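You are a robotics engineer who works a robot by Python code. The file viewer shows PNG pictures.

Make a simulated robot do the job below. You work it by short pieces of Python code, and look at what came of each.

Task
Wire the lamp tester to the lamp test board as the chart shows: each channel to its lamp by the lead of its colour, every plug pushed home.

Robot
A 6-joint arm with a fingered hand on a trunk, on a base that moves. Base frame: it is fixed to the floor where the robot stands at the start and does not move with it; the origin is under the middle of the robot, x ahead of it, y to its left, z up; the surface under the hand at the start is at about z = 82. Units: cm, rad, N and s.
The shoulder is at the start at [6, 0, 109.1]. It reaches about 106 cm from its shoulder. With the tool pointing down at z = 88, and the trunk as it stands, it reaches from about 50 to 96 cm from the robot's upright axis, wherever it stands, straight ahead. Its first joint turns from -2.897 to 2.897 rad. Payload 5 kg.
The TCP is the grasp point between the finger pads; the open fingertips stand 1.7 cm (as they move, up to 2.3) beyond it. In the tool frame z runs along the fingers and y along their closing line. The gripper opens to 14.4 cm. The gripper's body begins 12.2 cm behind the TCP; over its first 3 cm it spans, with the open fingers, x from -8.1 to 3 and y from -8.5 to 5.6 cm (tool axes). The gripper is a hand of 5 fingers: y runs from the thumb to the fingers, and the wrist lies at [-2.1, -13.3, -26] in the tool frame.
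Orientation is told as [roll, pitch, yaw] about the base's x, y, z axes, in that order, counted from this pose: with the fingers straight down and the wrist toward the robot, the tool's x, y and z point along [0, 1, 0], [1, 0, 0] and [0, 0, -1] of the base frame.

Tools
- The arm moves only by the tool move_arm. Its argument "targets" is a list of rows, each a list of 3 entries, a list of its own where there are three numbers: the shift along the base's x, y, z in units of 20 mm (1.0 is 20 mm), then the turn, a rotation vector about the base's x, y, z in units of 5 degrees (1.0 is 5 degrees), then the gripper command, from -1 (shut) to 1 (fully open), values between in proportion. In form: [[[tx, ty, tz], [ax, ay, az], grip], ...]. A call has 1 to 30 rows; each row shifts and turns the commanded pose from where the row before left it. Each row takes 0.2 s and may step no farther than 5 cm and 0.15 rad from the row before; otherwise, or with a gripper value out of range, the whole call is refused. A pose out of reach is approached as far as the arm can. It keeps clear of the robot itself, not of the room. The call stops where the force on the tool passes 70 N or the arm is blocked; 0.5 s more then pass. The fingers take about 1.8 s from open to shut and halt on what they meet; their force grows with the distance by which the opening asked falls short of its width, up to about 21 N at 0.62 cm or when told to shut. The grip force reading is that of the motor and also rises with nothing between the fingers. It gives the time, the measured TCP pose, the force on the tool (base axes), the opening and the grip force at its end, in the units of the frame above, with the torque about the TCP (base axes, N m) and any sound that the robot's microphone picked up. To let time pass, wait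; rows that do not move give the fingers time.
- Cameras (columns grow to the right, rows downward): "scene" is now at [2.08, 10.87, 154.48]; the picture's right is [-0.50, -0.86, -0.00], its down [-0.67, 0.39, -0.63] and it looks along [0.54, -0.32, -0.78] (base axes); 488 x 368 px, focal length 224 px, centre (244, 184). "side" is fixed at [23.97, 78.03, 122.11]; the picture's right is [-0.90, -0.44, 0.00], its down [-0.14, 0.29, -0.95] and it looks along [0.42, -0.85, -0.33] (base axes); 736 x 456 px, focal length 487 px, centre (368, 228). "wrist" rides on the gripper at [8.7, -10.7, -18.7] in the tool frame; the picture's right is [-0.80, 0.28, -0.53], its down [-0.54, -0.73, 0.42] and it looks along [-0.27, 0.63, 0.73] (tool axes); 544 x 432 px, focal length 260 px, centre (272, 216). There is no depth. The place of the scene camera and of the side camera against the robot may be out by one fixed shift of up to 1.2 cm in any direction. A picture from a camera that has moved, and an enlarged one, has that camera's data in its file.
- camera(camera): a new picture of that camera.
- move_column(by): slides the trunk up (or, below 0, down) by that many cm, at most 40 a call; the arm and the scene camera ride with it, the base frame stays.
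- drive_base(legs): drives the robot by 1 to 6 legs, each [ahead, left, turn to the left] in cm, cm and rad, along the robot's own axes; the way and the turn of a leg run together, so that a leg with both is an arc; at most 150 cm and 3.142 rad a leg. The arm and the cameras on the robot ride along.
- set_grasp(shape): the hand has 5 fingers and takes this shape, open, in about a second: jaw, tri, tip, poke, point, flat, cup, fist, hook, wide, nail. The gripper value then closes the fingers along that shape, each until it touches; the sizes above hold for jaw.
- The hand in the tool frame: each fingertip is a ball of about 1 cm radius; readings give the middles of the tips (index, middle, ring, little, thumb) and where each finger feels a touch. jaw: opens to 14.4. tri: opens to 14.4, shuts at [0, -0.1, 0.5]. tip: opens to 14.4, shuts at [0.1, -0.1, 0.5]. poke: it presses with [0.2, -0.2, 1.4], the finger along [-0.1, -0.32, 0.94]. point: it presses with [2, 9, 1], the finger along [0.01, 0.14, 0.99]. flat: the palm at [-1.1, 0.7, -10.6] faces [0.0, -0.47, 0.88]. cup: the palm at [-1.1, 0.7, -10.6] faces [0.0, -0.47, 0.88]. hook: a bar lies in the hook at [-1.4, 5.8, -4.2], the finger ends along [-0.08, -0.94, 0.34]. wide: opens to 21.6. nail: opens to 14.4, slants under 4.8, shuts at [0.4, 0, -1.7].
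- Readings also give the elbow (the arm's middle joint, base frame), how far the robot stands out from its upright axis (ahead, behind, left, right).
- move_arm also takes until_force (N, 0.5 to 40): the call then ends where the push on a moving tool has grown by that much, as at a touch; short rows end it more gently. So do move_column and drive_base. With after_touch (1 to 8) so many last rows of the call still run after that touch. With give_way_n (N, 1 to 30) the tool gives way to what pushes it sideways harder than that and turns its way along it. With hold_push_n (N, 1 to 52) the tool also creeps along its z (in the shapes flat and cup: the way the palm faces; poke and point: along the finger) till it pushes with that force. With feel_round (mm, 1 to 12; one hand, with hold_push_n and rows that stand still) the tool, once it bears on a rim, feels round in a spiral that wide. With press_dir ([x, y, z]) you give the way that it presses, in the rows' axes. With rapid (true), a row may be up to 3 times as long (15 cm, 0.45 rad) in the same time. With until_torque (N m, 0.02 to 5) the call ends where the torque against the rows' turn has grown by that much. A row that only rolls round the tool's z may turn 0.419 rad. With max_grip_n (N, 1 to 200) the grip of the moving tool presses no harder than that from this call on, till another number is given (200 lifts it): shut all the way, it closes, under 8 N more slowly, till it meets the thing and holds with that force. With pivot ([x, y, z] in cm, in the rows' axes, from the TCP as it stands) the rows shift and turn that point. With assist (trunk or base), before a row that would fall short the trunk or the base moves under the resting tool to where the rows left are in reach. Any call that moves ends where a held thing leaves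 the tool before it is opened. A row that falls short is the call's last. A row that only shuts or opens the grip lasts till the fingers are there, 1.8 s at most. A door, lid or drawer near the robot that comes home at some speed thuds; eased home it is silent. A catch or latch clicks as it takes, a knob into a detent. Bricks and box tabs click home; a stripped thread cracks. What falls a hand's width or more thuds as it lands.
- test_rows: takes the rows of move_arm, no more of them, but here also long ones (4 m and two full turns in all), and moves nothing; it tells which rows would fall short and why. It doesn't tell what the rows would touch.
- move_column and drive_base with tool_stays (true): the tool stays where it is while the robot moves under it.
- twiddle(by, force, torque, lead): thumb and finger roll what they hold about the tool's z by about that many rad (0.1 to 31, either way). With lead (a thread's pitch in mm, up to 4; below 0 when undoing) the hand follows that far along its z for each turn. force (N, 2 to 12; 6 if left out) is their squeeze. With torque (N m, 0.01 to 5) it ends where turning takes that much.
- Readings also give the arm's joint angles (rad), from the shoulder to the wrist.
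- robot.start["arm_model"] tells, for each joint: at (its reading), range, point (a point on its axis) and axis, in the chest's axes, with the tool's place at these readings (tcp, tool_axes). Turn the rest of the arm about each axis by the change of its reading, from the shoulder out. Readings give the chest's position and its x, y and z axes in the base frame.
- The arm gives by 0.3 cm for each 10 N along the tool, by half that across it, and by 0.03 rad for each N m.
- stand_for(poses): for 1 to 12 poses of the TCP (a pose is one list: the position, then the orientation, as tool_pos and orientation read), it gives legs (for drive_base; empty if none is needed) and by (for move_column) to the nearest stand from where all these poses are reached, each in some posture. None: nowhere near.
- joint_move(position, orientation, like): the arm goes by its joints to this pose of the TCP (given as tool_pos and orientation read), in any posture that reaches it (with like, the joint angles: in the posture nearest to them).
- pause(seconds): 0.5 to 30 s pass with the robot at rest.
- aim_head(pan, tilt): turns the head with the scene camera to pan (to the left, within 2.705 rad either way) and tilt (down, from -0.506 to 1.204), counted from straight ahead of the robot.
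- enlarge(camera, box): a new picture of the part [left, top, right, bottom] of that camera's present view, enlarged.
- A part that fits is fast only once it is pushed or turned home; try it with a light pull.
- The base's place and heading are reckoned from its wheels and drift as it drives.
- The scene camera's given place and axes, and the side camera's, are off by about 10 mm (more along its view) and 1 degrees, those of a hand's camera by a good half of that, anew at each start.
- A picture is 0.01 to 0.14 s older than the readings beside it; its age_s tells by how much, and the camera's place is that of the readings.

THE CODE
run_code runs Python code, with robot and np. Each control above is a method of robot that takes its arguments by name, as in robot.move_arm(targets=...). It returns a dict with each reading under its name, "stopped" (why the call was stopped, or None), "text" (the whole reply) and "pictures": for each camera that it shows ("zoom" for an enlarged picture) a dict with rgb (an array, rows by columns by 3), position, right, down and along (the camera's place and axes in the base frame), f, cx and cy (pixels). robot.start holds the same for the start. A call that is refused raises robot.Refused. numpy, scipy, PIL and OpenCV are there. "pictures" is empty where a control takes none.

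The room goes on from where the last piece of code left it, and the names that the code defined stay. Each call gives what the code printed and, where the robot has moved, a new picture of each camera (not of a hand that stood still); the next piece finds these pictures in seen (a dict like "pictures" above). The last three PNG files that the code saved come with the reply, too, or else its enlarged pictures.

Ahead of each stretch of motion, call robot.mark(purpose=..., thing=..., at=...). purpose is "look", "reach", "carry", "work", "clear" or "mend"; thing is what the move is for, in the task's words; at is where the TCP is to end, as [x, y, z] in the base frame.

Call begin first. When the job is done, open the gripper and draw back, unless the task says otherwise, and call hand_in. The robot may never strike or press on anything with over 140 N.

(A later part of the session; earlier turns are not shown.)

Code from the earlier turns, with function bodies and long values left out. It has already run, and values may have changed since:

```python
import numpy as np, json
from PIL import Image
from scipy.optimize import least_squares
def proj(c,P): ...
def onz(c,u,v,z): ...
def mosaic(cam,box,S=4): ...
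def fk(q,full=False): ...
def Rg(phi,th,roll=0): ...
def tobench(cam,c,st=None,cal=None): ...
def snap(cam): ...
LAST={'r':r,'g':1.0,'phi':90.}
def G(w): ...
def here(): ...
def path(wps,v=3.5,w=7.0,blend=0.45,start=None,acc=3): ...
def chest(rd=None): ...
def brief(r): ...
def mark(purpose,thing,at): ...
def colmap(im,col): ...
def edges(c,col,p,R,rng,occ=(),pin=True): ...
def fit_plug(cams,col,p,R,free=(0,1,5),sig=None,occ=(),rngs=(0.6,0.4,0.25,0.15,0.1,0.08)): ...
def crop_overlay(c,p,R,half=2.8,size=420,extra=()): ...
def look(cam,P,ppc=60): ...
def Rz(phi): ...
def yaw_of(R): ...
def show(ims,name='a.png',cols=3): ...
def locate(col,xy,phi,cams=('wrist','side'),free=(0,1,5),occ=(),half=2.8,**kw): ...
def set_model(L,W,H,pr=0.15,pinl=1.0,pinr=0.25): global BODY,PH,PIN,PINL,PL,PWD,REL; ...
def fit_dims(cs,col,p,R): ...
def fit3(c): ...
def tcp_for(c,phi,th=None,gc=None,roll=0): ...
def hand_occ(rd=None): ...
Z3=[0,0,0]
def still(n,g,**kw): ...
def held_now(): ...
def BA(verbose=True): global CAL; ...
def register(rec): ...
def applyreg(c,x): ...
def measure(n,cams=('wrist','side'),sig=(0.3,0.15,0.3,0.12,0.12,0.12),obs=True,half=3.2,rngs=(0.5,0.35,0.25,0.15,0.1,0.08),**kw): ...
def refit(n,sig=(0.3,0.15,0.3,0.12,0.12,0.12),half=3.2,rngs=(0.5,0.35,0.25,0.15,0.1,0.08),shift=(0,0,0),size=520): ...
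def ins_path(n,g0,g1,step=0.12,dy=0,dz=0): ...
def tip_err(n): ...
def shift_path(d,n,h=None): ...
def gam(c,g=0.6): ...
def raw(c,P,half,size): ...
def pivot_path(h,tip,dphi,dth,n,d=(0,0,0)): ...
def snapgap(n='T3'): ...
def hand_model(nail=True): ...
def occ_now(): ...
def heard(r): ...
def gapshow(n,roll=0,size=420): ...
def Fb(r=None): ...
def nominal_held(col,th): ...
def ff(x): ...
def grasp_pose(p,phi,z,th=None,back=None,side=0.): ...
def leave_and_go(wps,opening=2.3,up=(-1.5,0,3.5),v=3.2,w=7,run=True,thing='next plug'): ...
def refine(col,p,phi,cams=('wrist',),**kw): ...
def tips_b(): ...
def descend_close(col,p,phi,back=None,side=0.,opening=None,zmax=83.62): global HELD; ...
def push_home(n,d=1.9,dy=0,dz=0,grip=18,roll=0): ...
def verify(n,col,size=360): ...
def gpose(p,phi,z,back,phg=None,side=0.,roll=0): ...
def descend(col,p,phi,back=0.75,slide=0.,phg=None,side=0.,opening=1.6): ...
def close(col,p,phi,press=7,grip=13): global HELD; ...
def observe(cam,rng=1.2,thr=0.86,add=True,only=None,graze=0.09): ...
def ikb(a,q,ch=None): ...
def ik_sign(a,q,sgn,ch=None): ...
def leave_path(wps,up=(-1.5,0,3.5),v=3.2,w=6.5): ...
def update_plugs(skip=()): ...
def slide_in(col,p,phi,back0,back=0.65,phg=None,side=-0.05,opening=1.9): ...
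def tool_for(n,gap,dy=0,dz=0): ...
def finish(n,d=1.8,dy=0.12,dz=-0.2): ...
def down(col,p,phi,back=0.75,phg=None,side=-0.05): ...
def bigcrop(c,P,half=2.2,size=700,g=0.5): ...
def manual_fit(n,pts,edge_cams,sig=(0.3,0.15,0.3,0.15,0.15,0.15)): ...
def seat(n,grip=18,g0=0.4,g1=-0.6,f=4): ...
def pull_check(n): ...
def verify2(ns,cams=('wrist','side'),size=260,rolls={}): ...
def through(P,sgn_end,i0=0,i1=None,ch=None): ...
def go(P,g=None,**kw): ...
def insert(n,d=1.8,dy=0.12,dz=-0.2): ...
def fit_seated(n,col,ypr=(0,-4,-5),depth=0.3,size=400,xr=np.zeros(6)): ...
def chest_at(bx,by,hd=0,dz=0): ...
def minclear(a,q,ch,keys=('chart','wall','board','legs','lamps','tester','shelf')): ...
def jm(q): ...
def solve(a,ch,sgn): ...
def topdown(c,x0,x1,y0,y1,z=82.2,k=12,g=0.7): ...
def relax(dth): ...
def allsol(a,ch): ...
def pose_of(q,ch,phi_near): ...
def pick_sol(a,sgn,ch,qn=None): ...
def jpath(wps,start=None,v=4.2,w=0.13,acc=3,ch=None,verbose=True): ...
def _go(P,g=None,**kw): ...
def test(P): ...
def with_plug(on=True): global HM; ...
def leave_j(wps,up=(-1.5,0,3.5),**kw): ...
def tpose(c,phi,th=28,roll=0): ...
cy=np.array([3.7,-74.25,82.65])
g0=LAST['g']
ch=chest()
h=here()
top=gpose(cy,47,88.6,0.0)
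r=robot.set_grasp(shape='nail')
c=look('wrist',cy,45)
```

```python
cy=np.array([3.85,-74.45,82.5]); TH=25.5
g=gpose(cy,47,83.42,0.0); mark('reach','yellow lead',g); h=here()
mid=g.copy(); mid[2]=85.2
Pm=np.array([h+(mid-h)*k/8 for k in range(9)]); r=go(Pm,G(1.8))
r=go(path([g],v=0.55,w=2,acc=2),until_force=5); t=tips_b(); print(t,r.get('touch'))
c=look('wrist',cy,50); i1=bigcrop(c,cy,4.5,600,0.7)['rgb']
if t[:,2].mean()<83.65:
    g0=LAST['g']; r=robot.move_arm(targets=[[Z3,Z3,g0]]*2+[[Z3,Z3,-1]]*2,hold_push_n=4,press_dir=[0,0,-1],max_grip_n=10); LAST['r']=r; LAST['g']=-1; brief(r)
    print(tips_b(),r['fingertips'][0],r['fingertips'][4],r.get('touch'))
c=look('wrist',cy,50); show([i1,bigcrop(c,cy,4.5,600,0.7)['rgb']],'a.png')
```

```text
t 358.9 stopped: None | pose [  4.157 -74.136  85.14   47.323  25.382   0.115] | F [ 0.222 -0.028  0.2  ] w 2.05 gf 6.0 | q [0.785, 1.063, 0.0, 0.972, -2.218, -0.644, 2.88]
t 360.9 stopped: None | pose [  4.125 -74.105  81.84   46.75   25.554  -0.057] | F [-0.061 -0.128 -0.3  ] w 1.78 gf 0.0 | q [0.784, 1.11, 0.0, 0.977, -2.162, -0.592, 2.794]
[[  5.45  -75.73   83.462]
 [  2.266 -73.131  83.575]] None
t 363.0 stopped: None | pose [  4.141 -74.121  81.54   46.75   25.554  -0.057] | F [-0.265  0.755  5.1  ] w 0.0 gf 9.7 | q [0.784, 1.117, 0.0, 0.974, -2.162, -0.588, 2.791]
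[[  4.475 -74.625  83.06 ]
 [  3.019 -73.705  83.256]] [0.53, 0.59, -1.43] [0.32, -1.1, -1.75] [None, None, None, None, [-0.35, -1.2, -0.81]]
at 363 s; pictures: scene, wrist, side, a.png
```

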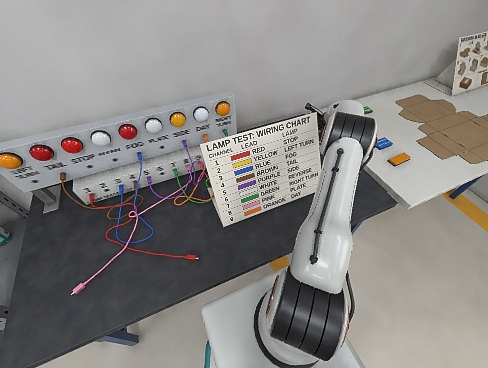

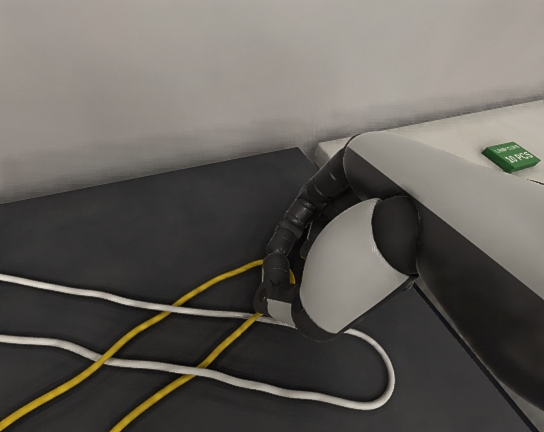

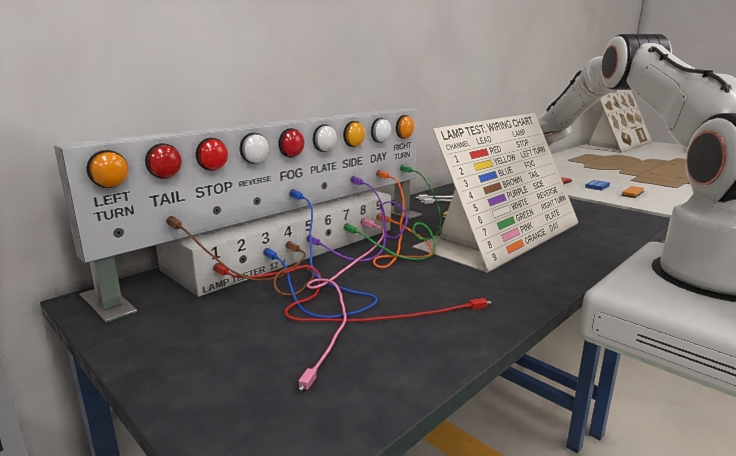

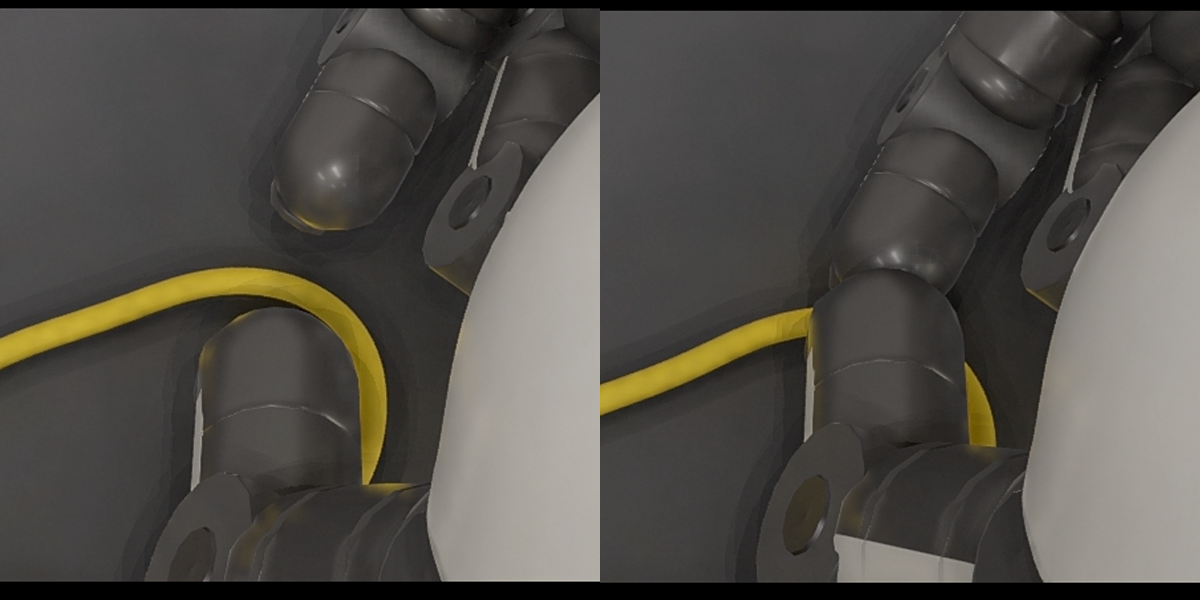

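```python
h=here(); a=h+[-0.3,0.6,4,0,1,0]; mark('carry','yellow lead',a)
r=go(path([a],v=0.8,w=2,acc=2),-1); print(r['fingertips'][0],r['fingertips'][4],r.get('touch'))
c=look('wrist',tips_b().mean(0),35); show([bigcrop(c,tips_b().mean(0),6,700,0.7)['rgb']],'a.png')
```

```text
t 364.9 stopped: None | pose [  3.83  -73.297  85.31   46.578  26.7    -0.172] | F [ 0.128 -0.061 -0.1  ] w 0.0 gf 5.0 | q [0.787, 1.033, 0.0, 1.033, -2.157, -0.614, 2.82]
[0.53, 0.59, -1.43] [0.31, -1.12, -1.76] None
at 365 s; pictures: scene, wrist, side, a.png
```

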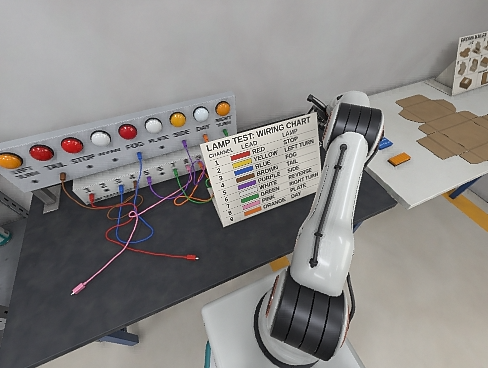

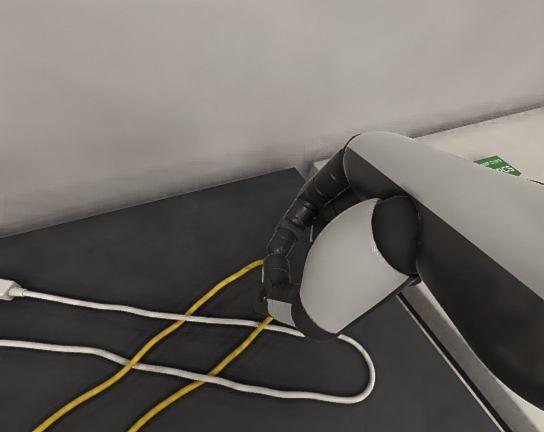

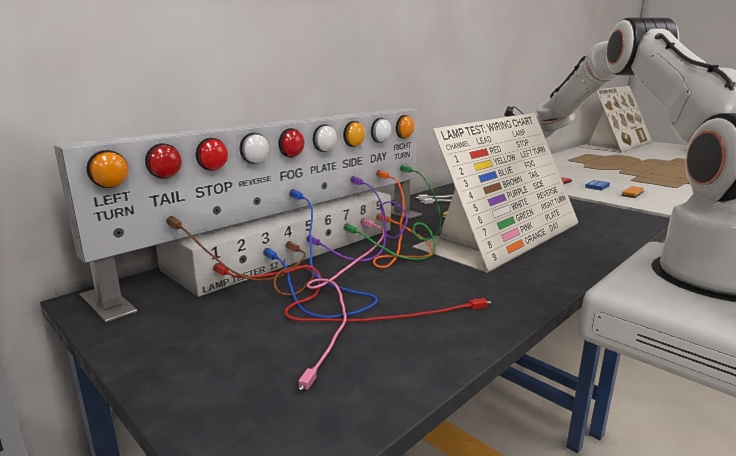

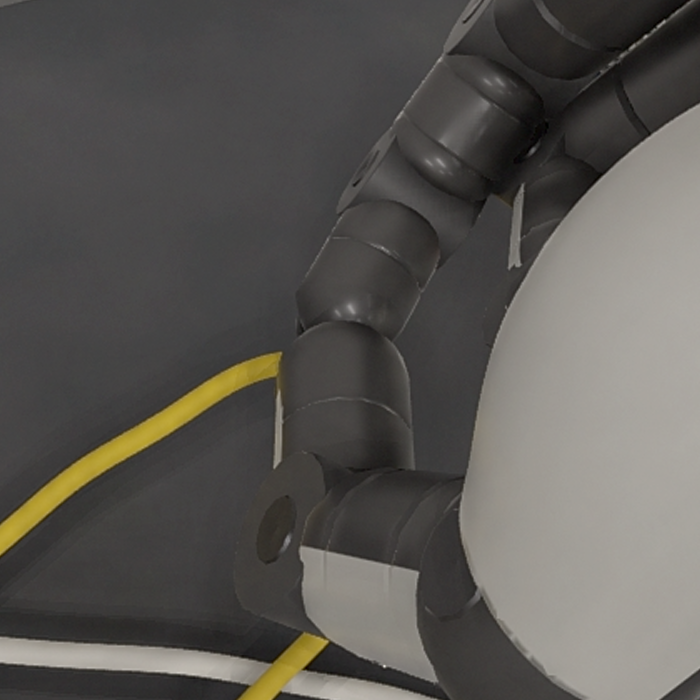

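```python
ch=chest()
for a in([2,-70,100,45,36,0],[1,-69,112,42,46,0],[0,-69,124,40,55,0],[0,-69,124,50,45,0],[0,-69,124,25,55,0],[-5,-65,144,30,65,0],[-15,-25,146,50,60,0],[-15,27,135,90,40,0],[-14,27,116,90,25,0],[-42,24,84,90,25,0]):
    a=np.array(a,float); S=[q for q in allsol(a,ch) if q[6]>0 and q[4]<0.5]
    print(a,[(q.round(2)[[0,1,3,4,5,6]].tolist(),minclear(a,q,ch)) for q in S])
```

```text
[  2. -70. 100.  45.  36.   0.] [([0.82, 0.75, 1.22, -2.02, -0.75, 2.91], (9.4, 'flange', 'chart'))]
[  1. -69. 112.  42.  46.   0.] []
[  0. -69. 124.  40.  55.   0.] []
[  0. -69. 124.  50.  45.   0.] []
[  0. -69. 124.  25.  55.   0.] []
[ -5. -65. 144.  30.  65.   0.] []
[-15. -25. 146.  50.  60.   0.] [([0.39, -0.45, 1.76, 0.41, 1.0, 0.25], (30.5, 'index', 'wall'))]
[-15.  27. 135.  90.  40.   0.] [([-0.73, 0.16, 1.26, -0.28, 0.95, 0.74], (25.3, 'thumbtip', 'shelf'))]
[-14.  27. 116.  90.  25.   0.] [([-0.79, 0.26, 1.49, -0.52, 0.78, 0.92], (15.8, 'index', 'lamps'))]
[-42.  24.  84.  90.  25.   0.] [([-1.3, 0.32, 2.35, -1.94, 0.61, 2.95], (29.8, 'index', 'shelf'))]
at 365 s; pictures: none, as the robot has not moved
```

```python
def posq(xyz,w,ch=None,q0=None):
    cp,cR=ch or chest(); t=cR.T@(np.array(xyz,float)-cp)
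    x0=[-np.arctan2(t[1],t[0]-6),0.5,1.4] if q0 is None else q0[[0,1,3]]
    s=least_squares(lambda x: fk(np.r_[x[0],x[1],0,x[2],w])[0]-t,x0); 
    if s.cost>0.01: print('not reached',xyz)
    return np.r_[s.x[0],s.x[1],0,s.x[2],w]
for w in([-2.15,-0.61,2.8],[-1.9,-0.6,2.6],[-2.4,-0.6,2.8]):
    for xyz in([2,-70,100],[1,-68,112],[0,-68,124]):
        q=posq(xyz,w); a=pose_of(q,ch,45); print(w,a.round(1),q[[0,1,3]].round(2),minclear(a,q,ch))
```

```text
[-2.15, -0.61, 2.8] [  2.  -70.  100.   47.8  26.2  -5.6] [0.77 0.69 1.29] (8.4, 'flange', 'chart')
[-2.15, -0.61, 2.8] [  1.  -68.  112.   48.4  26.  -12.8] [0.76 0.48 1.38] (11.5, 'thumb', 'chart')
[-2.15, -0.61, 2.8] [  0.  -68.  124.   47.9  25.7 -21.9] [0.77 0.34 1.36] (15.8, 'index', 'wall')
[-1.9, -0.6, 2.6] [  2.  -70.  100.   46.3  31.6  -7.6] [0.8  0.69 1.35] (7.7, 'flange', 'chart')
[-1.9, -0.6, 2.6] [  1.  -68.  112.   46.8  31.4 -14.9] [0.79 0.47 1.43] (11.0, 'thumb', 'chart')
[-1.9, -0.6, 2.6] [  0.  -68.  124.   46.4  31.1 -24. ] [0.8  0.33 1.42] (16.3, 'index', 'wall')
[-2.4, -0.6, 2.8] [  2.  -70.  100.   57.   12.8  -7.4] [0.73 0.69 1.25] (8.9, 'flange', 'chart')
[-2.4, -0.6, 2.8] [  1.  -68.  112.   57.8  11.7 -14.6] [0.72 0.48 1.33] (11.6, 'thumb', 'chart')
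[-2.4, -0.6, 2.8] [  0.  -68.  124.   57.8  10.3 -23.5] [0.72 0.34 1.31] (14.7, 'index', 'wall')
at 365 s; pictures: none, as the robot has not moved
```

```python
w=[-2.1,-0.6,2.75]
P,Q=jpath([posq([2.5,-70,98],w),posq([1,-67.5,111],w),posq([0,-67,123],w)],v=2.0,w=0.1)
if test(P):
    mark('carry','yellow lead',P[-1]); r=go(P,-1,max_grip_n=12)
    m=mosaic('side',[400,0,640,230],S=4); Image.fromarray(gam(m,0.8)['rgb']).save('a.png')
    w_=robot.camera(camera='wrist')['pictures']['wrist']; Image.fromarray(np.asarray(w_['rgb']).astype(np.uint8)).resize((1088,864),Image.LANCZOS).save('b.png')
```

```text
rows 22 margin 0.2 joint 7 tilt 26.0 27.0 roll -22.0 -0.0
clear: [(3.9, 'curled', 'table2', 0), (3.9, 'thumbtip', 'table', 0), (4.0, 'indextip', 'table', 0)]
test: every row is in reach
t 369.7 stopped: None | pose [ -0.037 -67.152 123.05   48.583  26.471 -21.371] | F [-0.844 -0.615 -0.4  ] w 0.0 gf 11.8 | q [0.77, 0.335, 0.0, 1.381, -2.107, -0.616, 2.766]
at 370 s; pictures: scene, wrist, side, a.png, b.png
```

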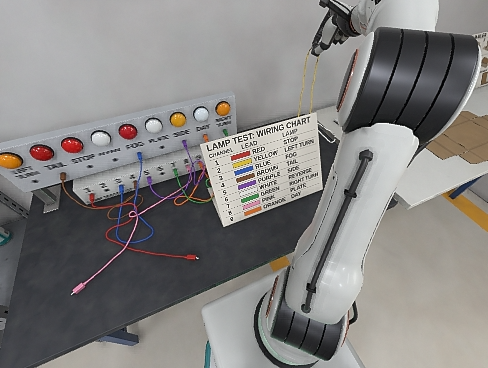

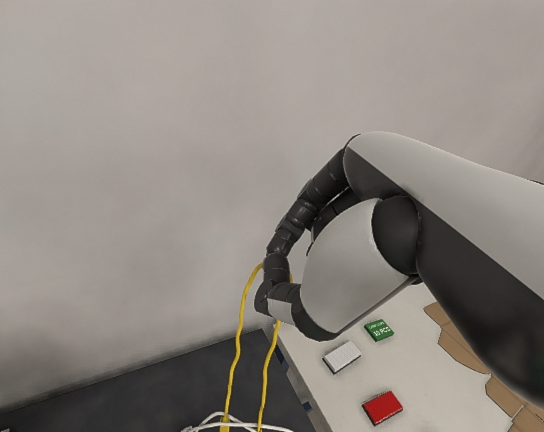

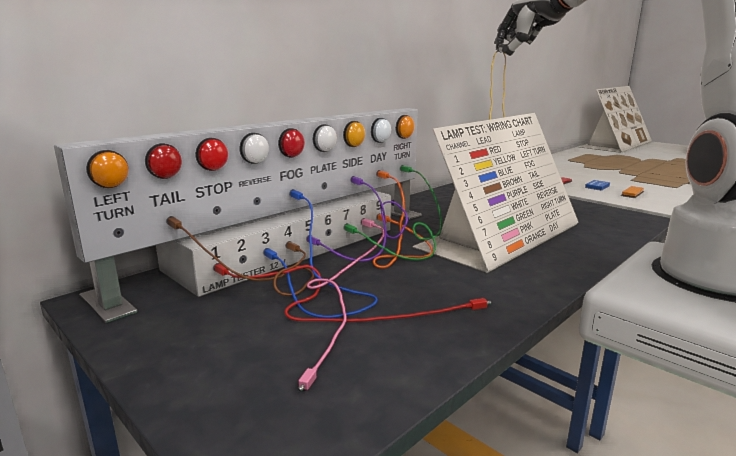

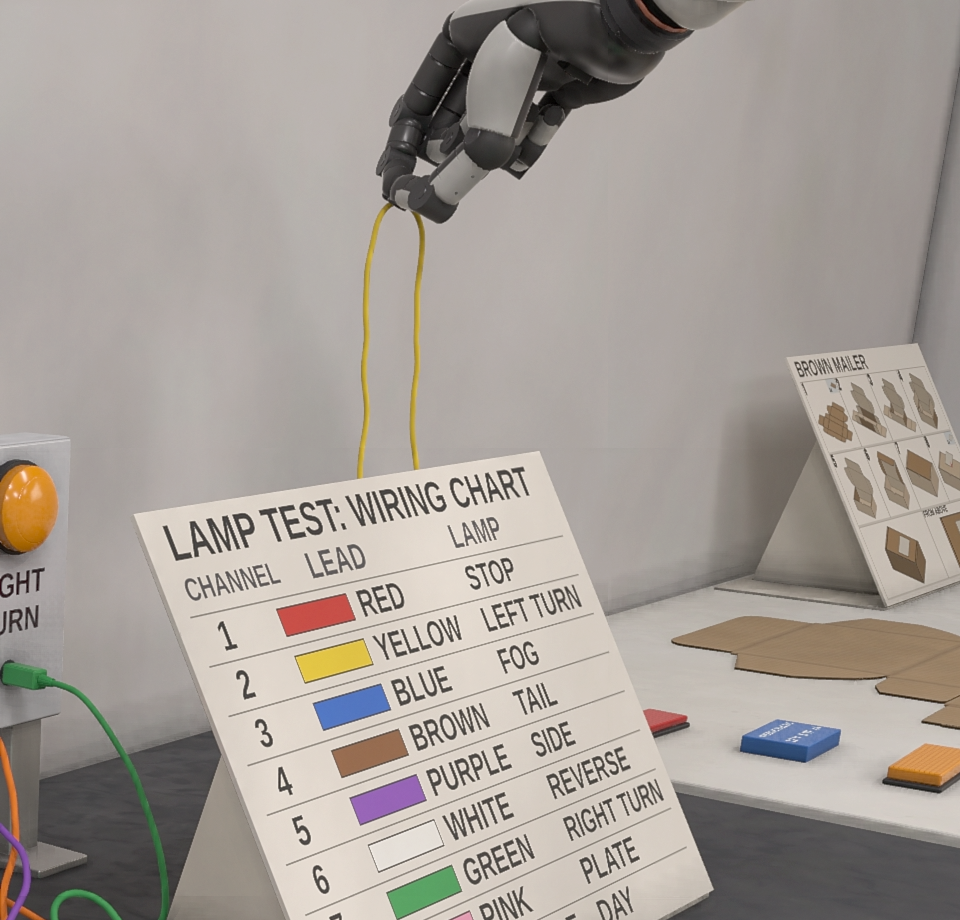

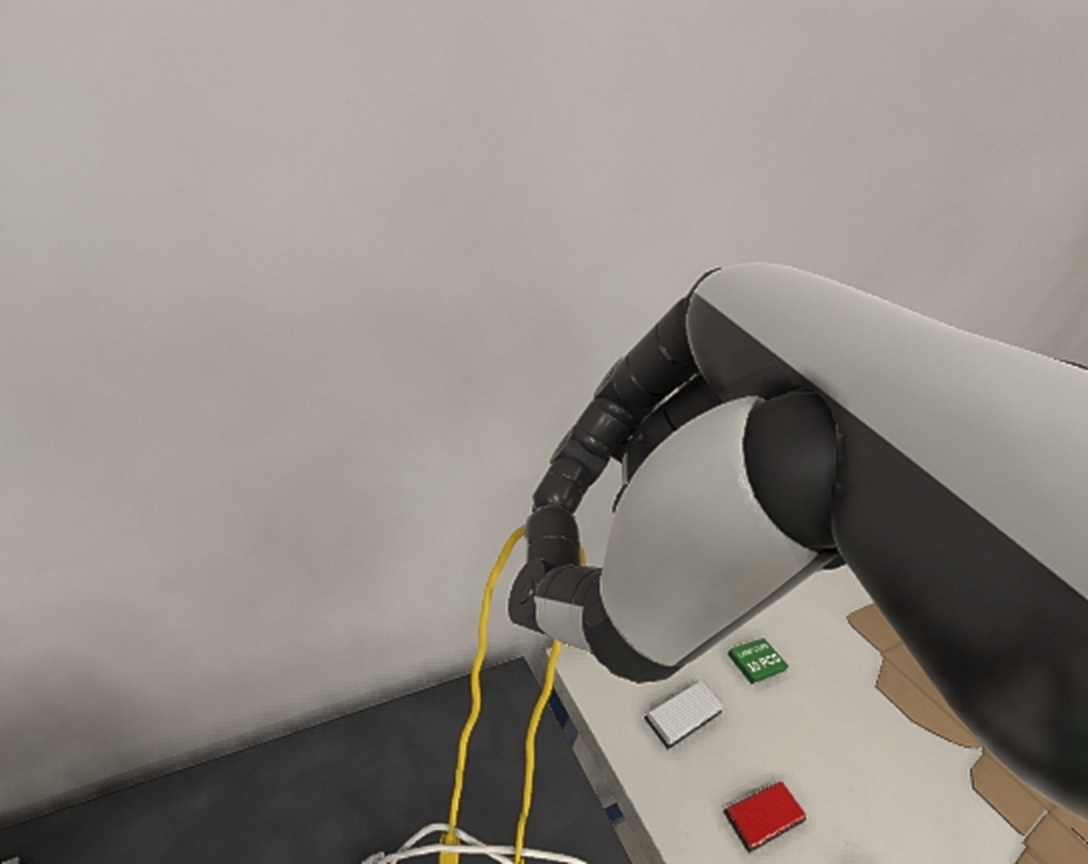

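```python
m=mosaic('wrist',[150,370,330,432],S=6); Image.fromarray(gam(m,0.8)['rgb']).save('a.png')
m2=mosaic('scene',[280,90,370,220],S=6); Image.fromarray(gam(m2,0.8)['rgb']).save('b.png')
m3=mosaic('side',[400,160,500,240],S=6); Image.fromarray(gam(m3,0.7)['rgb']).save('c.png')
cw=tobench('wrist',snap('wrist')); print(cw['position'], tips_b().mean(0))
for uv in[(224,420),(187,429),(220,413),(260,430)]:
    print(uv,[onz(cw,*uv,z).round(1) for z in(82.5,88,94)])
```

```text
[-14.173 -55.553 138.027] [ -0.885 -66.851 124.458]
(224, 420) [array([  3.2, -69.5,  82.5]), array([  1.5, -68.1,  88. ]), array([ -0.4, -66.6,  94. ])]
(187, 429) [array([  4.5, -63.3,  82.5]), array([  2.6, -62.5,  88. ]), array([  0.6, -61.7,  94. ])]
(220, 413) [array([  4.5, -69.2,  82.5]), array([  2.7, -67.8,  88. ]), array([  0.7, -66.4,  94. ])]
(260, 430) [array([ -0.7, -74.9,  82.5]), array([ -2.1, -73. ,  88. ]), array([ -3.5, -70.9,  94. ])]
at 370 s; pictures: a.png, b.png, c.png
```

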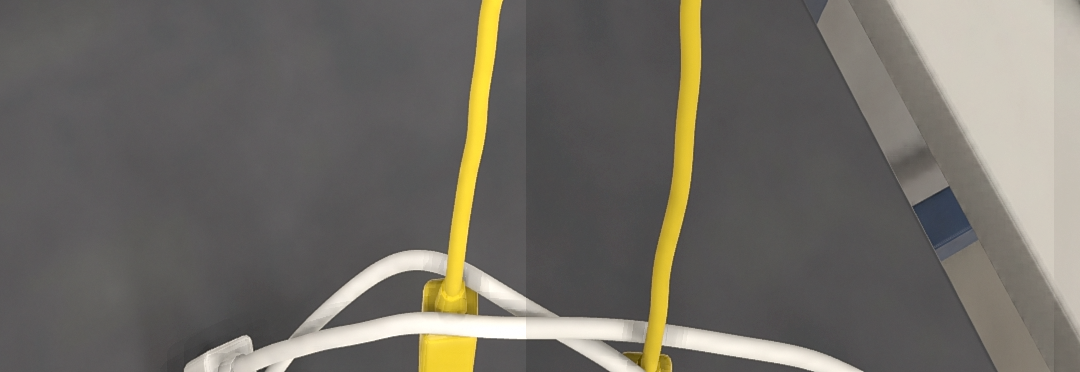

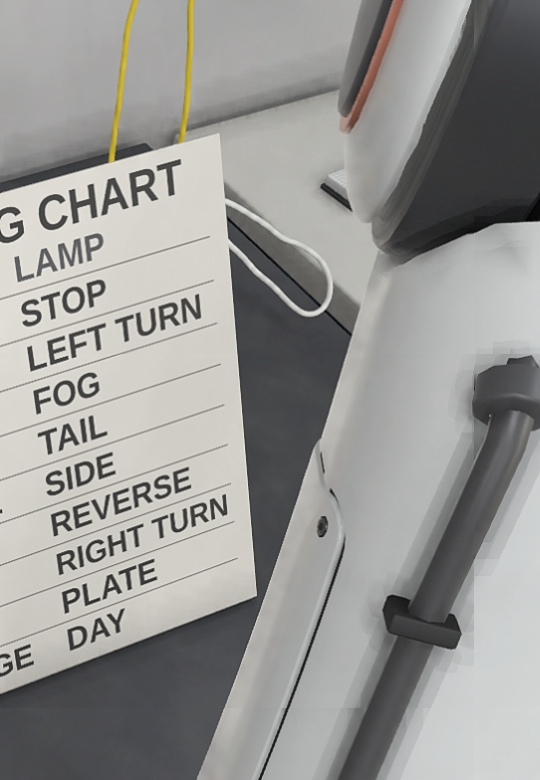

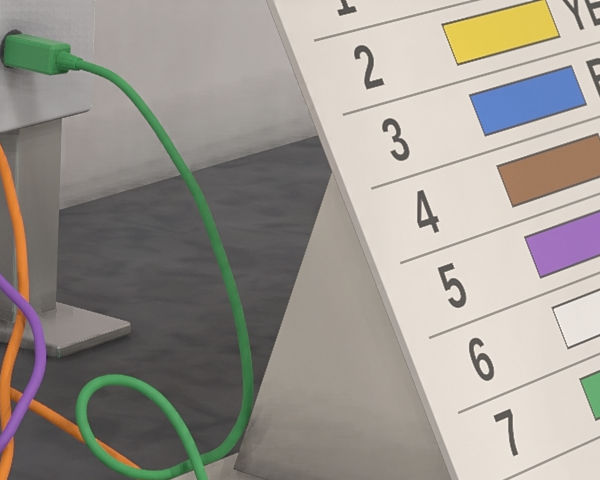

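```python
ch=chest()
def wq(xyz,phi,lean=(0,0),sg=None):
    """hand with its wrist above the TCP, shifted by lean (bench x,y in cm); tool x heads along phi"""
    def f(x):
        R=Rg(phi,x[0],x[1]); return (R@np.array([-2.1,-13.3,-26]))[:2]-lean
    x=least_squares(f,[0,20]).x; a=np.r_[xyz,phi,x]; return a,[q for q in allsol(a,ch)]
for xyz,phi,lean in(([-14,-76,125],48,(-18,3)),([-14,-76,125],48,(-10,8)),([-36,-72,125],60,(-10,0)),([-38,-55,125],70,(-3,-3)),([-37,-25,125],90,(2,0)),([-37,-25,125],120,(2,0)),([-32,0,125],90,(-3,-3)),([-20,25,122],90,(-10,-12)),([-20,25,122],120,(-8,-14))):
    a,S=wq(xyz,phi,lean); print(a.round(0),[q.round(2)[[0,1,3,4,5,6]].tolist() for q in S])
```

```text
[-14. -76. 125.  48.  17.  -5.] [[0.98, 0.43, 1.03, 0.14, 1.21, -0.59]]
[-14. -76. 125.  48.  -3.   1.] [[0.82, 0.52, 0.81, -2.74, -1.39, -2.84], [0.82, 0.52, 0.81, -0.39, 1.39, -0.5]]
[-36. -72. 125.  60.   6.  10.] [[1.19, 0.21, 1.22, -0.14, 1.67, -1.13]]
[-38. -55. 125.  70.   4.  24.] [[0.95, -0.08, 1.52, -0.42, 1.87, -1.15]]
[-37. -25. 125.  90.  -5.  31.] [[0.02, -0.38, 1.78, -2.54, -2.0, -2.55], [0.02, -0.38, 1.78, -0.72, 2.0, -0.73]]
[-37. -25. 125. 120.  -2.  30.] [[0.03, -0.38, 1.78, -0.62, 1.99, -1.22]]
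[-32.   0. 125.  90.   2.  21.] [[-0.61, -0.2, 1.63, -2.73, -1.76, -1.96], [-0.61, -0.2, 1.63, -0.68, 1.76, 0.09]]
[-20.  25. 122.  90.  23.   8.] [[-0.81, 0.18, 1.4, -0.49, 1.13, 0.73]]
[-20.  25. 122. 120.  14.  -1.] [[-0.75, 0.18, 1.41, -2.83, -0.99, -2.58], [-0.75, 0.18, 1.41, -0.22, 0.99, 0.03]]
at 370 s; pictures: none, as the robot has not moved
```

```python
def sol_b(xyz,phi,lean):
    a,S=wq(xyz,phi,lean); S=[q for q in S if q[5]>0]; return S[0]
qB=sol_b([-33,-75,126],55,(-14,0)); qC=sol_b([-38.5,-56,125],75,(-4,-4)); print(qB,qC)
qA=posq([-6,-75,126],[-1.35,0.1,1.75]); qA2=posq([-20,-77,126],[-0.65,0.8,0.6]); print(qA,qA2)
P,Q=jpath([qA,qA2,qB,qC],v=2.8,w=0.11)
print(np.c_[P,Q[:,[0,1,3,4,5,6]]][::2].round(2)); test(P); show([np.zeros((10,10,3),np.uint8)])
```

```text
[ 1.231  0.284  0.     1.144  0.016  1.612 -1.03 ] [ 1.009 -0.054  0.     1.499 -0.36   1.889 -1.279]
[ 0.734  0.176  0.     1.64  -1.35   0.1    1.75 ] [ 0.81   0.107  0.     1.492 -0.65   0.8    0.6  ]
rows 33 margin 0.3 joint 7 tilt 6.0 31.0 roll -33.0 22.0
clear: []
[[ -0.04 -67.15 123.05  48.58  26.47 -21.37   0.77   0.34   1.38  -2.1   -0.61   2.76]
 [  0.56 -67.34 124.2   45.13  28.71 -25.57   0.76   0.31   1.45  -1.97  -0.5    2.6 ]
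 [ -0.36 -69.52 125.57  35.6   31.14 -31.07   0.74   0.25   1.56  -1.73  -0.26   2.28]
 [ -3.42 -72.85 125.9   25.62  30.45 -33.     0.73   0.2    1.63  -1.5   -0.04   1.96]
 [ -7.41 -75.99 126.13  17.64  27.16 -32.42   0.73   0.17   1.64  -1.28   0.17   1.64]
 [-11.9  -78.11 126.58  12.    22.8  -29.43   0.75   0.14   1.61  -1.07   0.37   1.32]
 [-16.09 -78.6  126.74   9.73  17.94 -24.14   0.77   0.12   1.56  -0.87   0.57   1.  ]
 [-19.33 -77.49 126.26  11.39  12.99 -17.22   0.8    0.11   1.51  -0.69   0.75   0.68]
 [-21.99 -76.04 125.2   16.08   8.73  -9.63   0.85   0.12   1.45  -0.54   0.92   0.36]
 [-24.82 -75.68 124.5   22.06   6.71  -2.86   0.93   0.15   1.38  -0.39   1.07   0.04]
 [-27.54 -75.83 124.42  29.72   7.06   2.09   1.02   0.19   1.3   -0.25   1.22  -0.28]
 [-30.16 -76.22 124.92  39.08   9.15   4.35   1.12   0.23   1.23  -0.12   1.37  -0.59]
 [-32.52 -76.1  125.78  50.05  11.95   3.99   1.21   0.27   1.16  -0.01   1.53  -0.91]
 [-33.25 -71.69 126.16  60.8   13.87   6.02   1.22   0.25   1.17  -0.01   1.7   -1.13]
 [-34.25 -66.19 126.26  67.29  12.34  10.08   1.16   0.16   1.27  -0.1    1.79  -1.22]
 [-35.96 -60.89 125.87  71.94   9.8   15.35   1.09   0.06   1.38  -0.22   1.85  -1.26]
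 [-38.01 -56.77 125.17  74.61   6.91  20.64   1.02  -0.04   1.48  -0.34   1.88  -1.28]]
test: every row is in reach
at 370 s; pictures: scene, wrist, side, a.png
```

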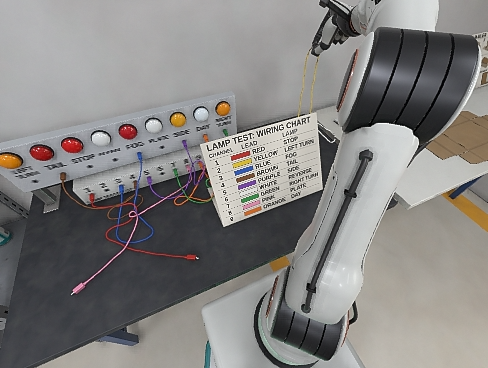

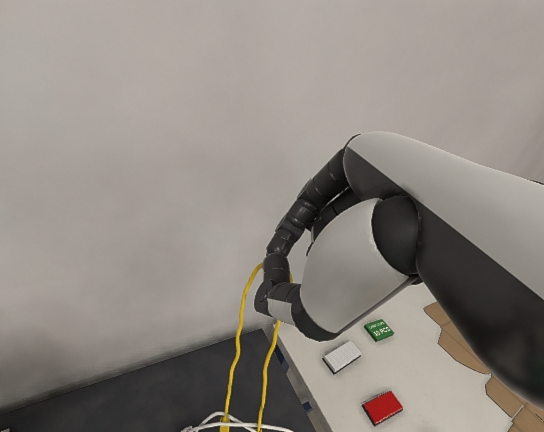

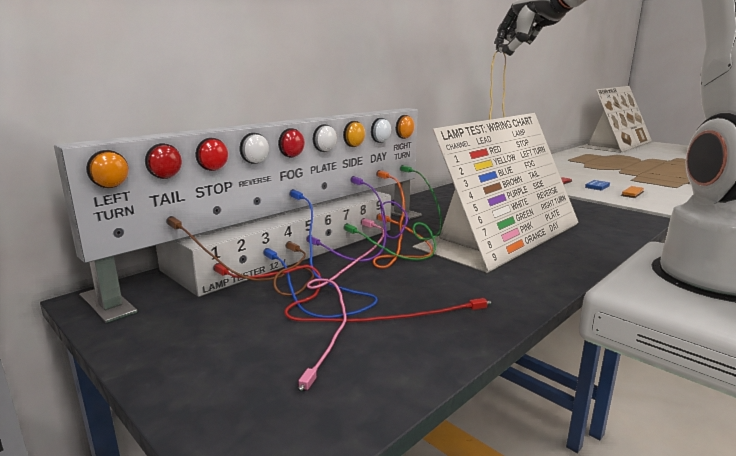

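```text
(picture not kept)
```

```python
qB=sol_b([-33,-73,126],55,(-14,0))
qA=posq([-6,-72.5,126],[-1.35,0.1,1.75]); qA2=posq([-20,-74.5,126],[-0.65,0.8,0.6])
P,Q=jpath([qA,qA2,qB,qC],v=2.9,w=0.125); print(P[::3].round(1))
if test(P):
    mark('carry','yellow and white leads',P[-1]); r=go(P,-1)
    m=mosaic('side',[520,0,736,270],S=4); Image.fromarray(gam(m,0.8)['rgb']).save('a.png')
```

```text
rows 32 margin 0.3 joint 7 tilt 6.0 31.0 roll -33.0 22.0
clear: []
[[ -0.  -67.2 123.1  48.6  26.5 -21.4]
 [  0.4 -67.  125.   41.3  30.3 -28.6]
 [ -3.4 -70.4 125.8  27.1  30.3 -32.6]
 [ -9.6 -74.7 126.5  16.   25.  -31.1]
 [-16.  -76.1 126.9  11.2  17.9 -24.1]
 [-20.6 -74.1 125.7  15.   10.6 -13.3]
 [-24.7 -73.4 124.5  23.2   6.8  -2.9]
 [-28.9 -74.  124.7  34.8   8.1   3.3]
 [-32.6 -74.2 125.8  50.1  12.    3.8]
 [-34.  -66.5 126.   65.6  12.5   8.8]
 [-37.1 -58.5 125.4  73.6   8.1  18. ]]
test: every row is in reach
t 378.2 stopped: None | pose [-38.36  -55.93  124.95   74.997   5.844  21.543] | F [-0.538  0.023  0.   ] w 0.0 gf 4.6 | q [1.002, -0.059, 0.0, 1.503, -0.358, 1.881, -1.272]
at 379 s; pictures: scene, wrist, side, a.png
```

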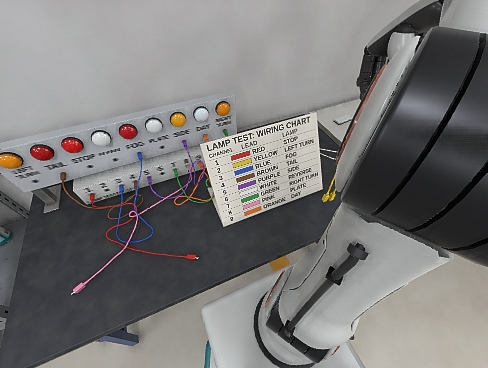

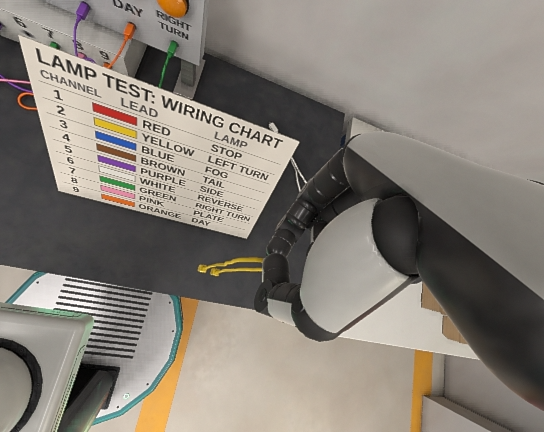

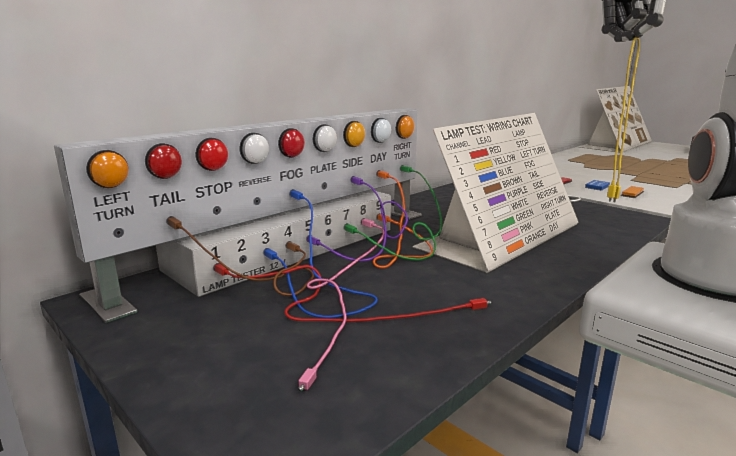

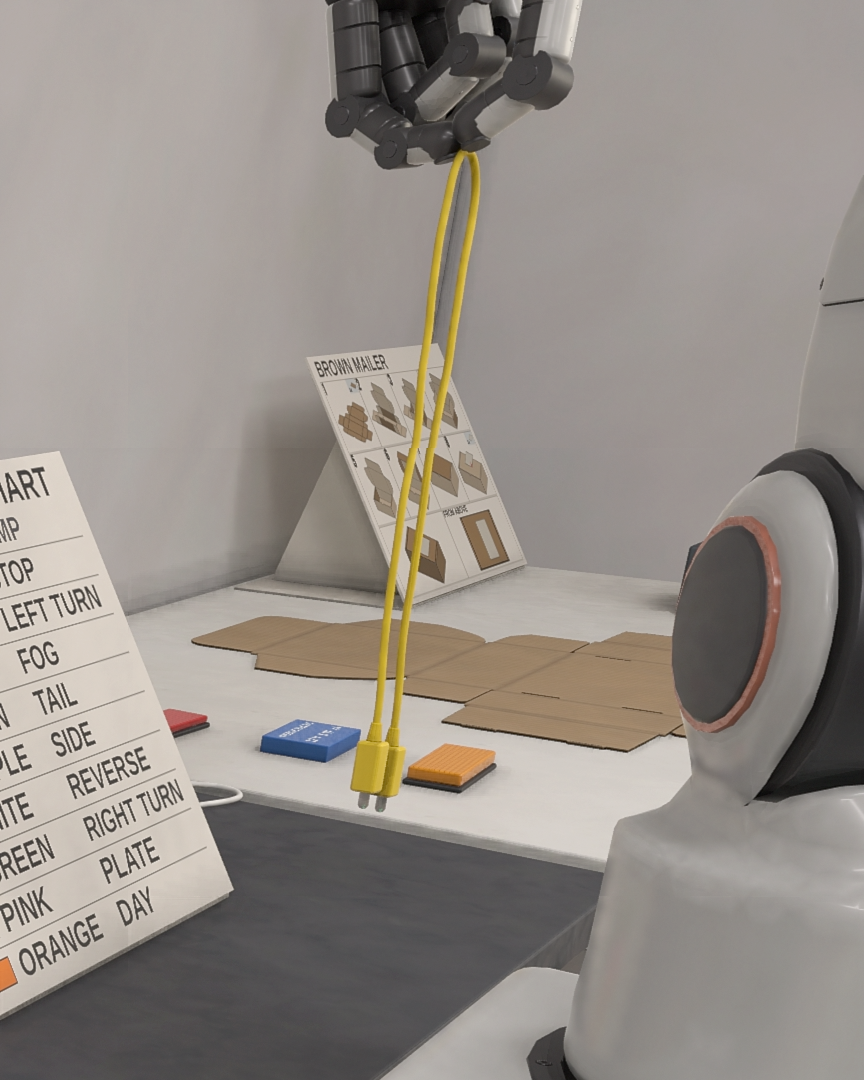

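```python
print(LAST['r']['text'][-400:])
m=mosaic('wrist',[255,105,350,215],S=6); m2=mosaic('scene',[300,115,360,215],S=6)
a_=gam(m,0.8)['rgb']; b_=gam(m2,0.8)['rgb']
Image.fromarray(np.hstack([a_[:600],b_[:600]])).save('a.png')
Image.fromarray(np.hstack([topdown(tobench('wrist',m),-25,20,-95,-55,k=16),topdown(tobench('scene',m2),-25,20,-95,-55,k=16)])).save('b.png')
m3=mosaic('wrist',[185,240,275,295],S=6); Image.fromarray(m3['rgb']).save('c.png')
```

```text
, 1.503, -0.358, 1.881, -1.272]
elbow: [6.65, -4.65, 144.91]
joints allow a turn about the tool's z of: [2.094, -0.873]
trunk travel left (down, up): [-50.0, 9.0]
robot x, y, heading: [0.46, -0.8, -0.334]
stands out: [42.4, 31.9, 31.9, 43.2]
chest position: [0.73, -0.89, 109.12]
chest axes: [[0.9453, -0.3262, -0.0002], [0.3262, 0.9453, 0.0004], [0.0001, -0.0005, 1.0]]
head pan, tilt: [-0.4, 0.899]
at 381 s; pictures: a.png, b.png, c.png
```

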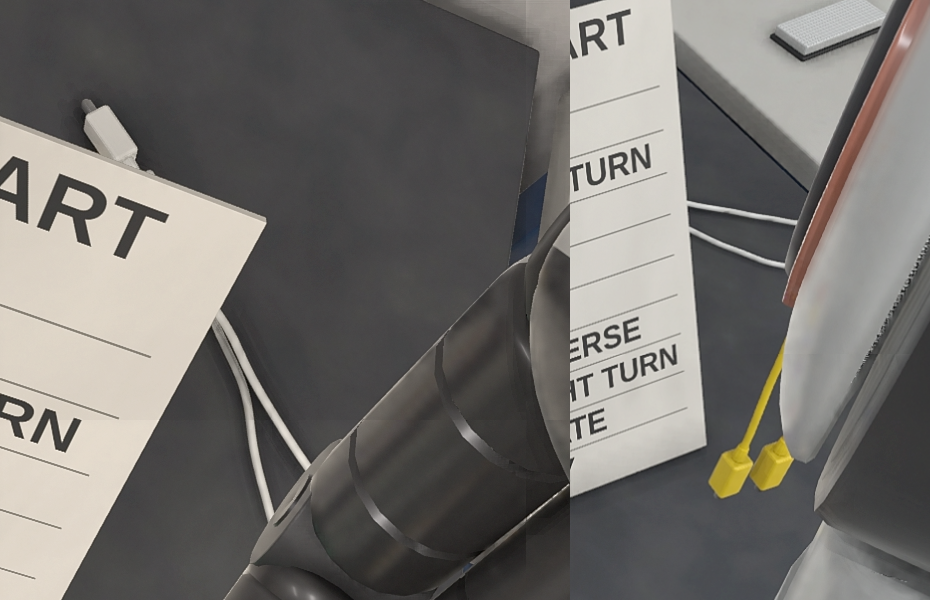

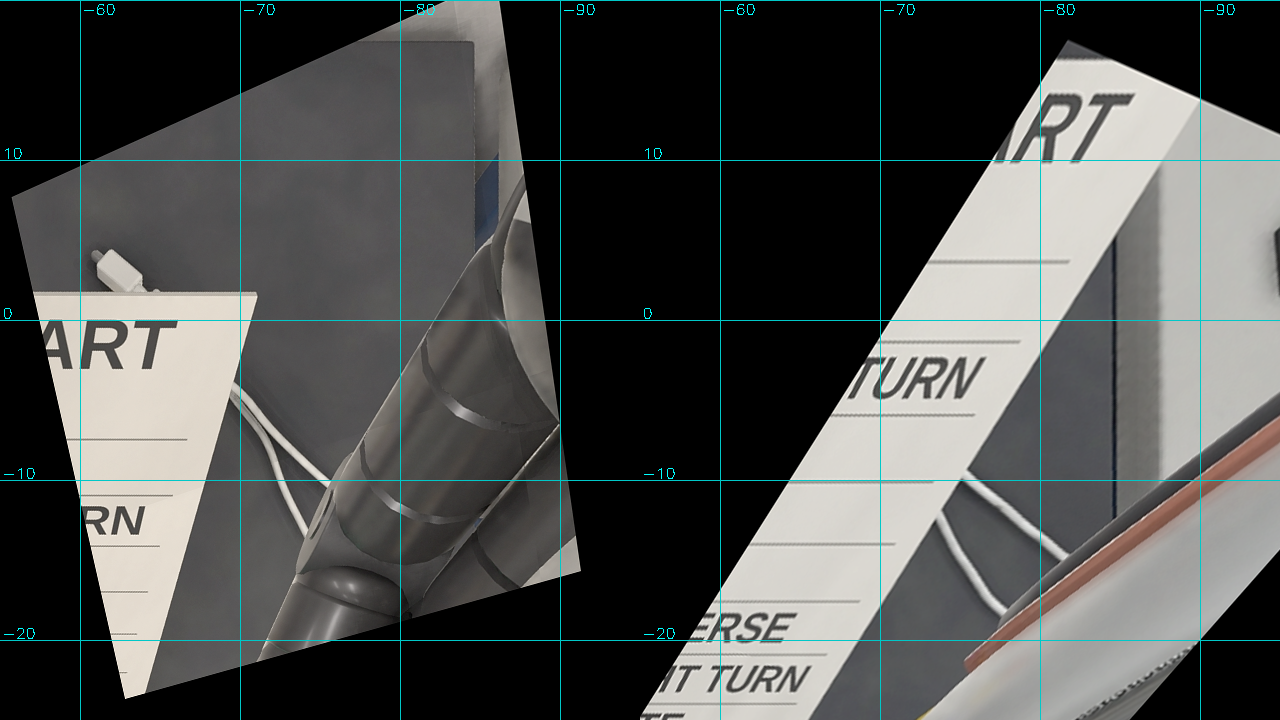

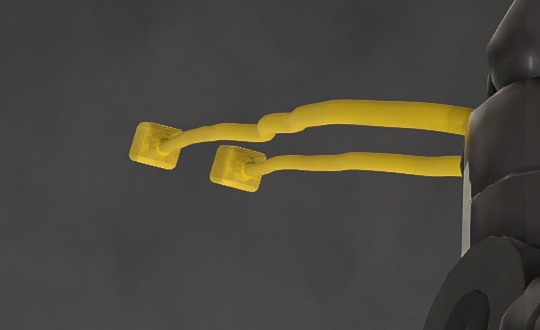

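```python
cs_=look('side',np.array([-38,-56,93.]),12); cw=tobench('wrist',m3)
Image.fromarray(cs_['rgb']).save('a.png')
tp=tips_b().mean(0); print(tp)
for z in(90,92,94,96): print(z,proj(cs_,np.array([tp[0],tp[1],z])))
qD=sol_b([-36,-25,122],55,(0,2)); qE=sol_b([-27,5,121],30,(-5,-3)); qF=sol_b([-9,29,117],18,(-15,-12))
print(qD,qE,qF)
for xyz,ln in(([-22,25,102],(-15,0)),([-43,18,84],(-14,9))): print(sol_b(xyz,18,ln))
```

```text
[-37.958 -55.802 126.64 ]
90 [382.286 265.29 ]
92 [386.249 242.273]
94 [390.259 218.979]
96 [394.318 195.402]
[-0.043 -0.428  0.     1.893 -0.843  1.916 -0.045] [-0.667 -0.067  0.     1.612 -0.753  1.821  1.229] [-0.782  0.396  0.     1.299 -0.444  1.078  2.305]
[-1.046  0.413  0.     1.571 -0.947  1.349  2.412]
[-1.406  0.575  0.     1.861 -0.987  1.479  2.687]
at 381 s; pictures: a.png
```

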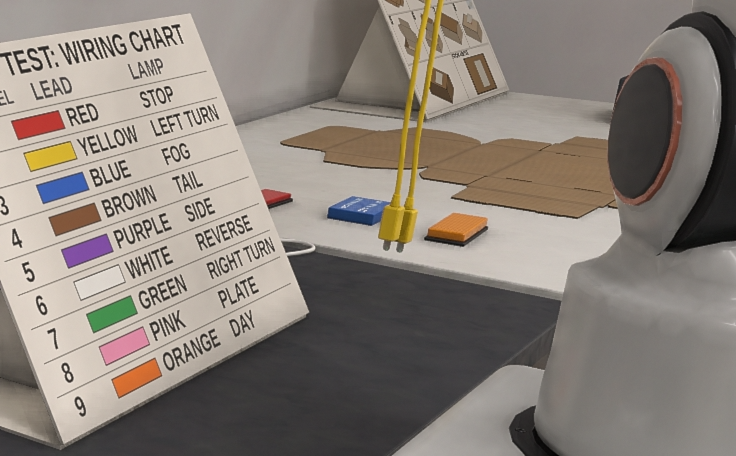

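```python
qD=sol_b([-34,-25,123],55,(0,2)); qE=sol_b([-27,5,122],32,(-5,-3)); qF=sol_b([-11,29,119.5],19,(-15,-12))
P1,Q1=jpath([qD,qE,qF],v=3.4,w=0.125)
print(np.c_[P1,Q1[:,[0,1,3,4,5,6]]][::3].round(2)); ok1=test(P1)
if ok1:
    mark('carry','yellow lead',[-44,18,85]); r=go(P1,-1)
    m=mosaic('side',[60,20,400,400],S=3); Image.fromarray(m['rgb']).save('a.png')
```

```text
rows 30 margin 0.71 joint 7 tilt -10.0 39.0 roll 22.0 52.0
clear: []
[[-38.36 -55.93 124.95  75.     5.84  21.54   1.    -0.06   1.51  -0.36   1.88  -1.27]
 [-37.02 -49.52 124.74  73.49   3.54  26.19   0.82  -0.14   1.59  -0.47   1.89  -1.09]
 [-36.23 -39.75 123.99  67.05  -4.09  30.34   0.49  -0.27   1.72  -0.66   1.91  -0.74]
 [-35.11 -30.18 123.14  58.31  -9.84  27.02   0.12  -0.36   1.81  -0.82   1.93  -0.29]
 [-33.02 -20.58 122.95  52.63  -5.54  23.82  -0.16  -0.36   1.81  -0.85   1.93   0.13]
 [-30.73 -11.01 122.98  47.83  -0.19  23.55  -0.39  -0.28   1.75  -0.83   1.91   0.5 ]
 [-28.8   -1.37 122.64  40.85   4.81  25.07  -0.57  -0.16   1.66  -0.8    1.88   0.87]
 [-25.83   7.36 121.54  27.49  10.29  28.66  -0.7   -0.02   1.55  -0.75   1.82   1.32]
 [-20.7   15.66 120.37  20.45  19.73  34.26  -0.76   0.12   1.45  -0.66   1.61   1.73]
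 [-15.18  23.78 119.7   18.82  30.91  43.23  -0.8    0.25   1.36  -0.56   1.34   2.07]
 [-11.07  28.88 119.45  19.04  39.35  51.56  -0.81   0.35   1.3   -0.48   1.13   2.3 ]]
test: every row is in reach
t 388.1 stopped: None | pose [-11.014  28.874 119.46   18.961  39.248  51.394] | F [ 0.194 -0.25  -1.1  ] w 0.0 gf 5.1 | q [-0.806, 0.346, 0.0, 1.304, -0.478, 1.138, 2.292]
at 389 s; pictures: scene, wrist, side, a.png
```

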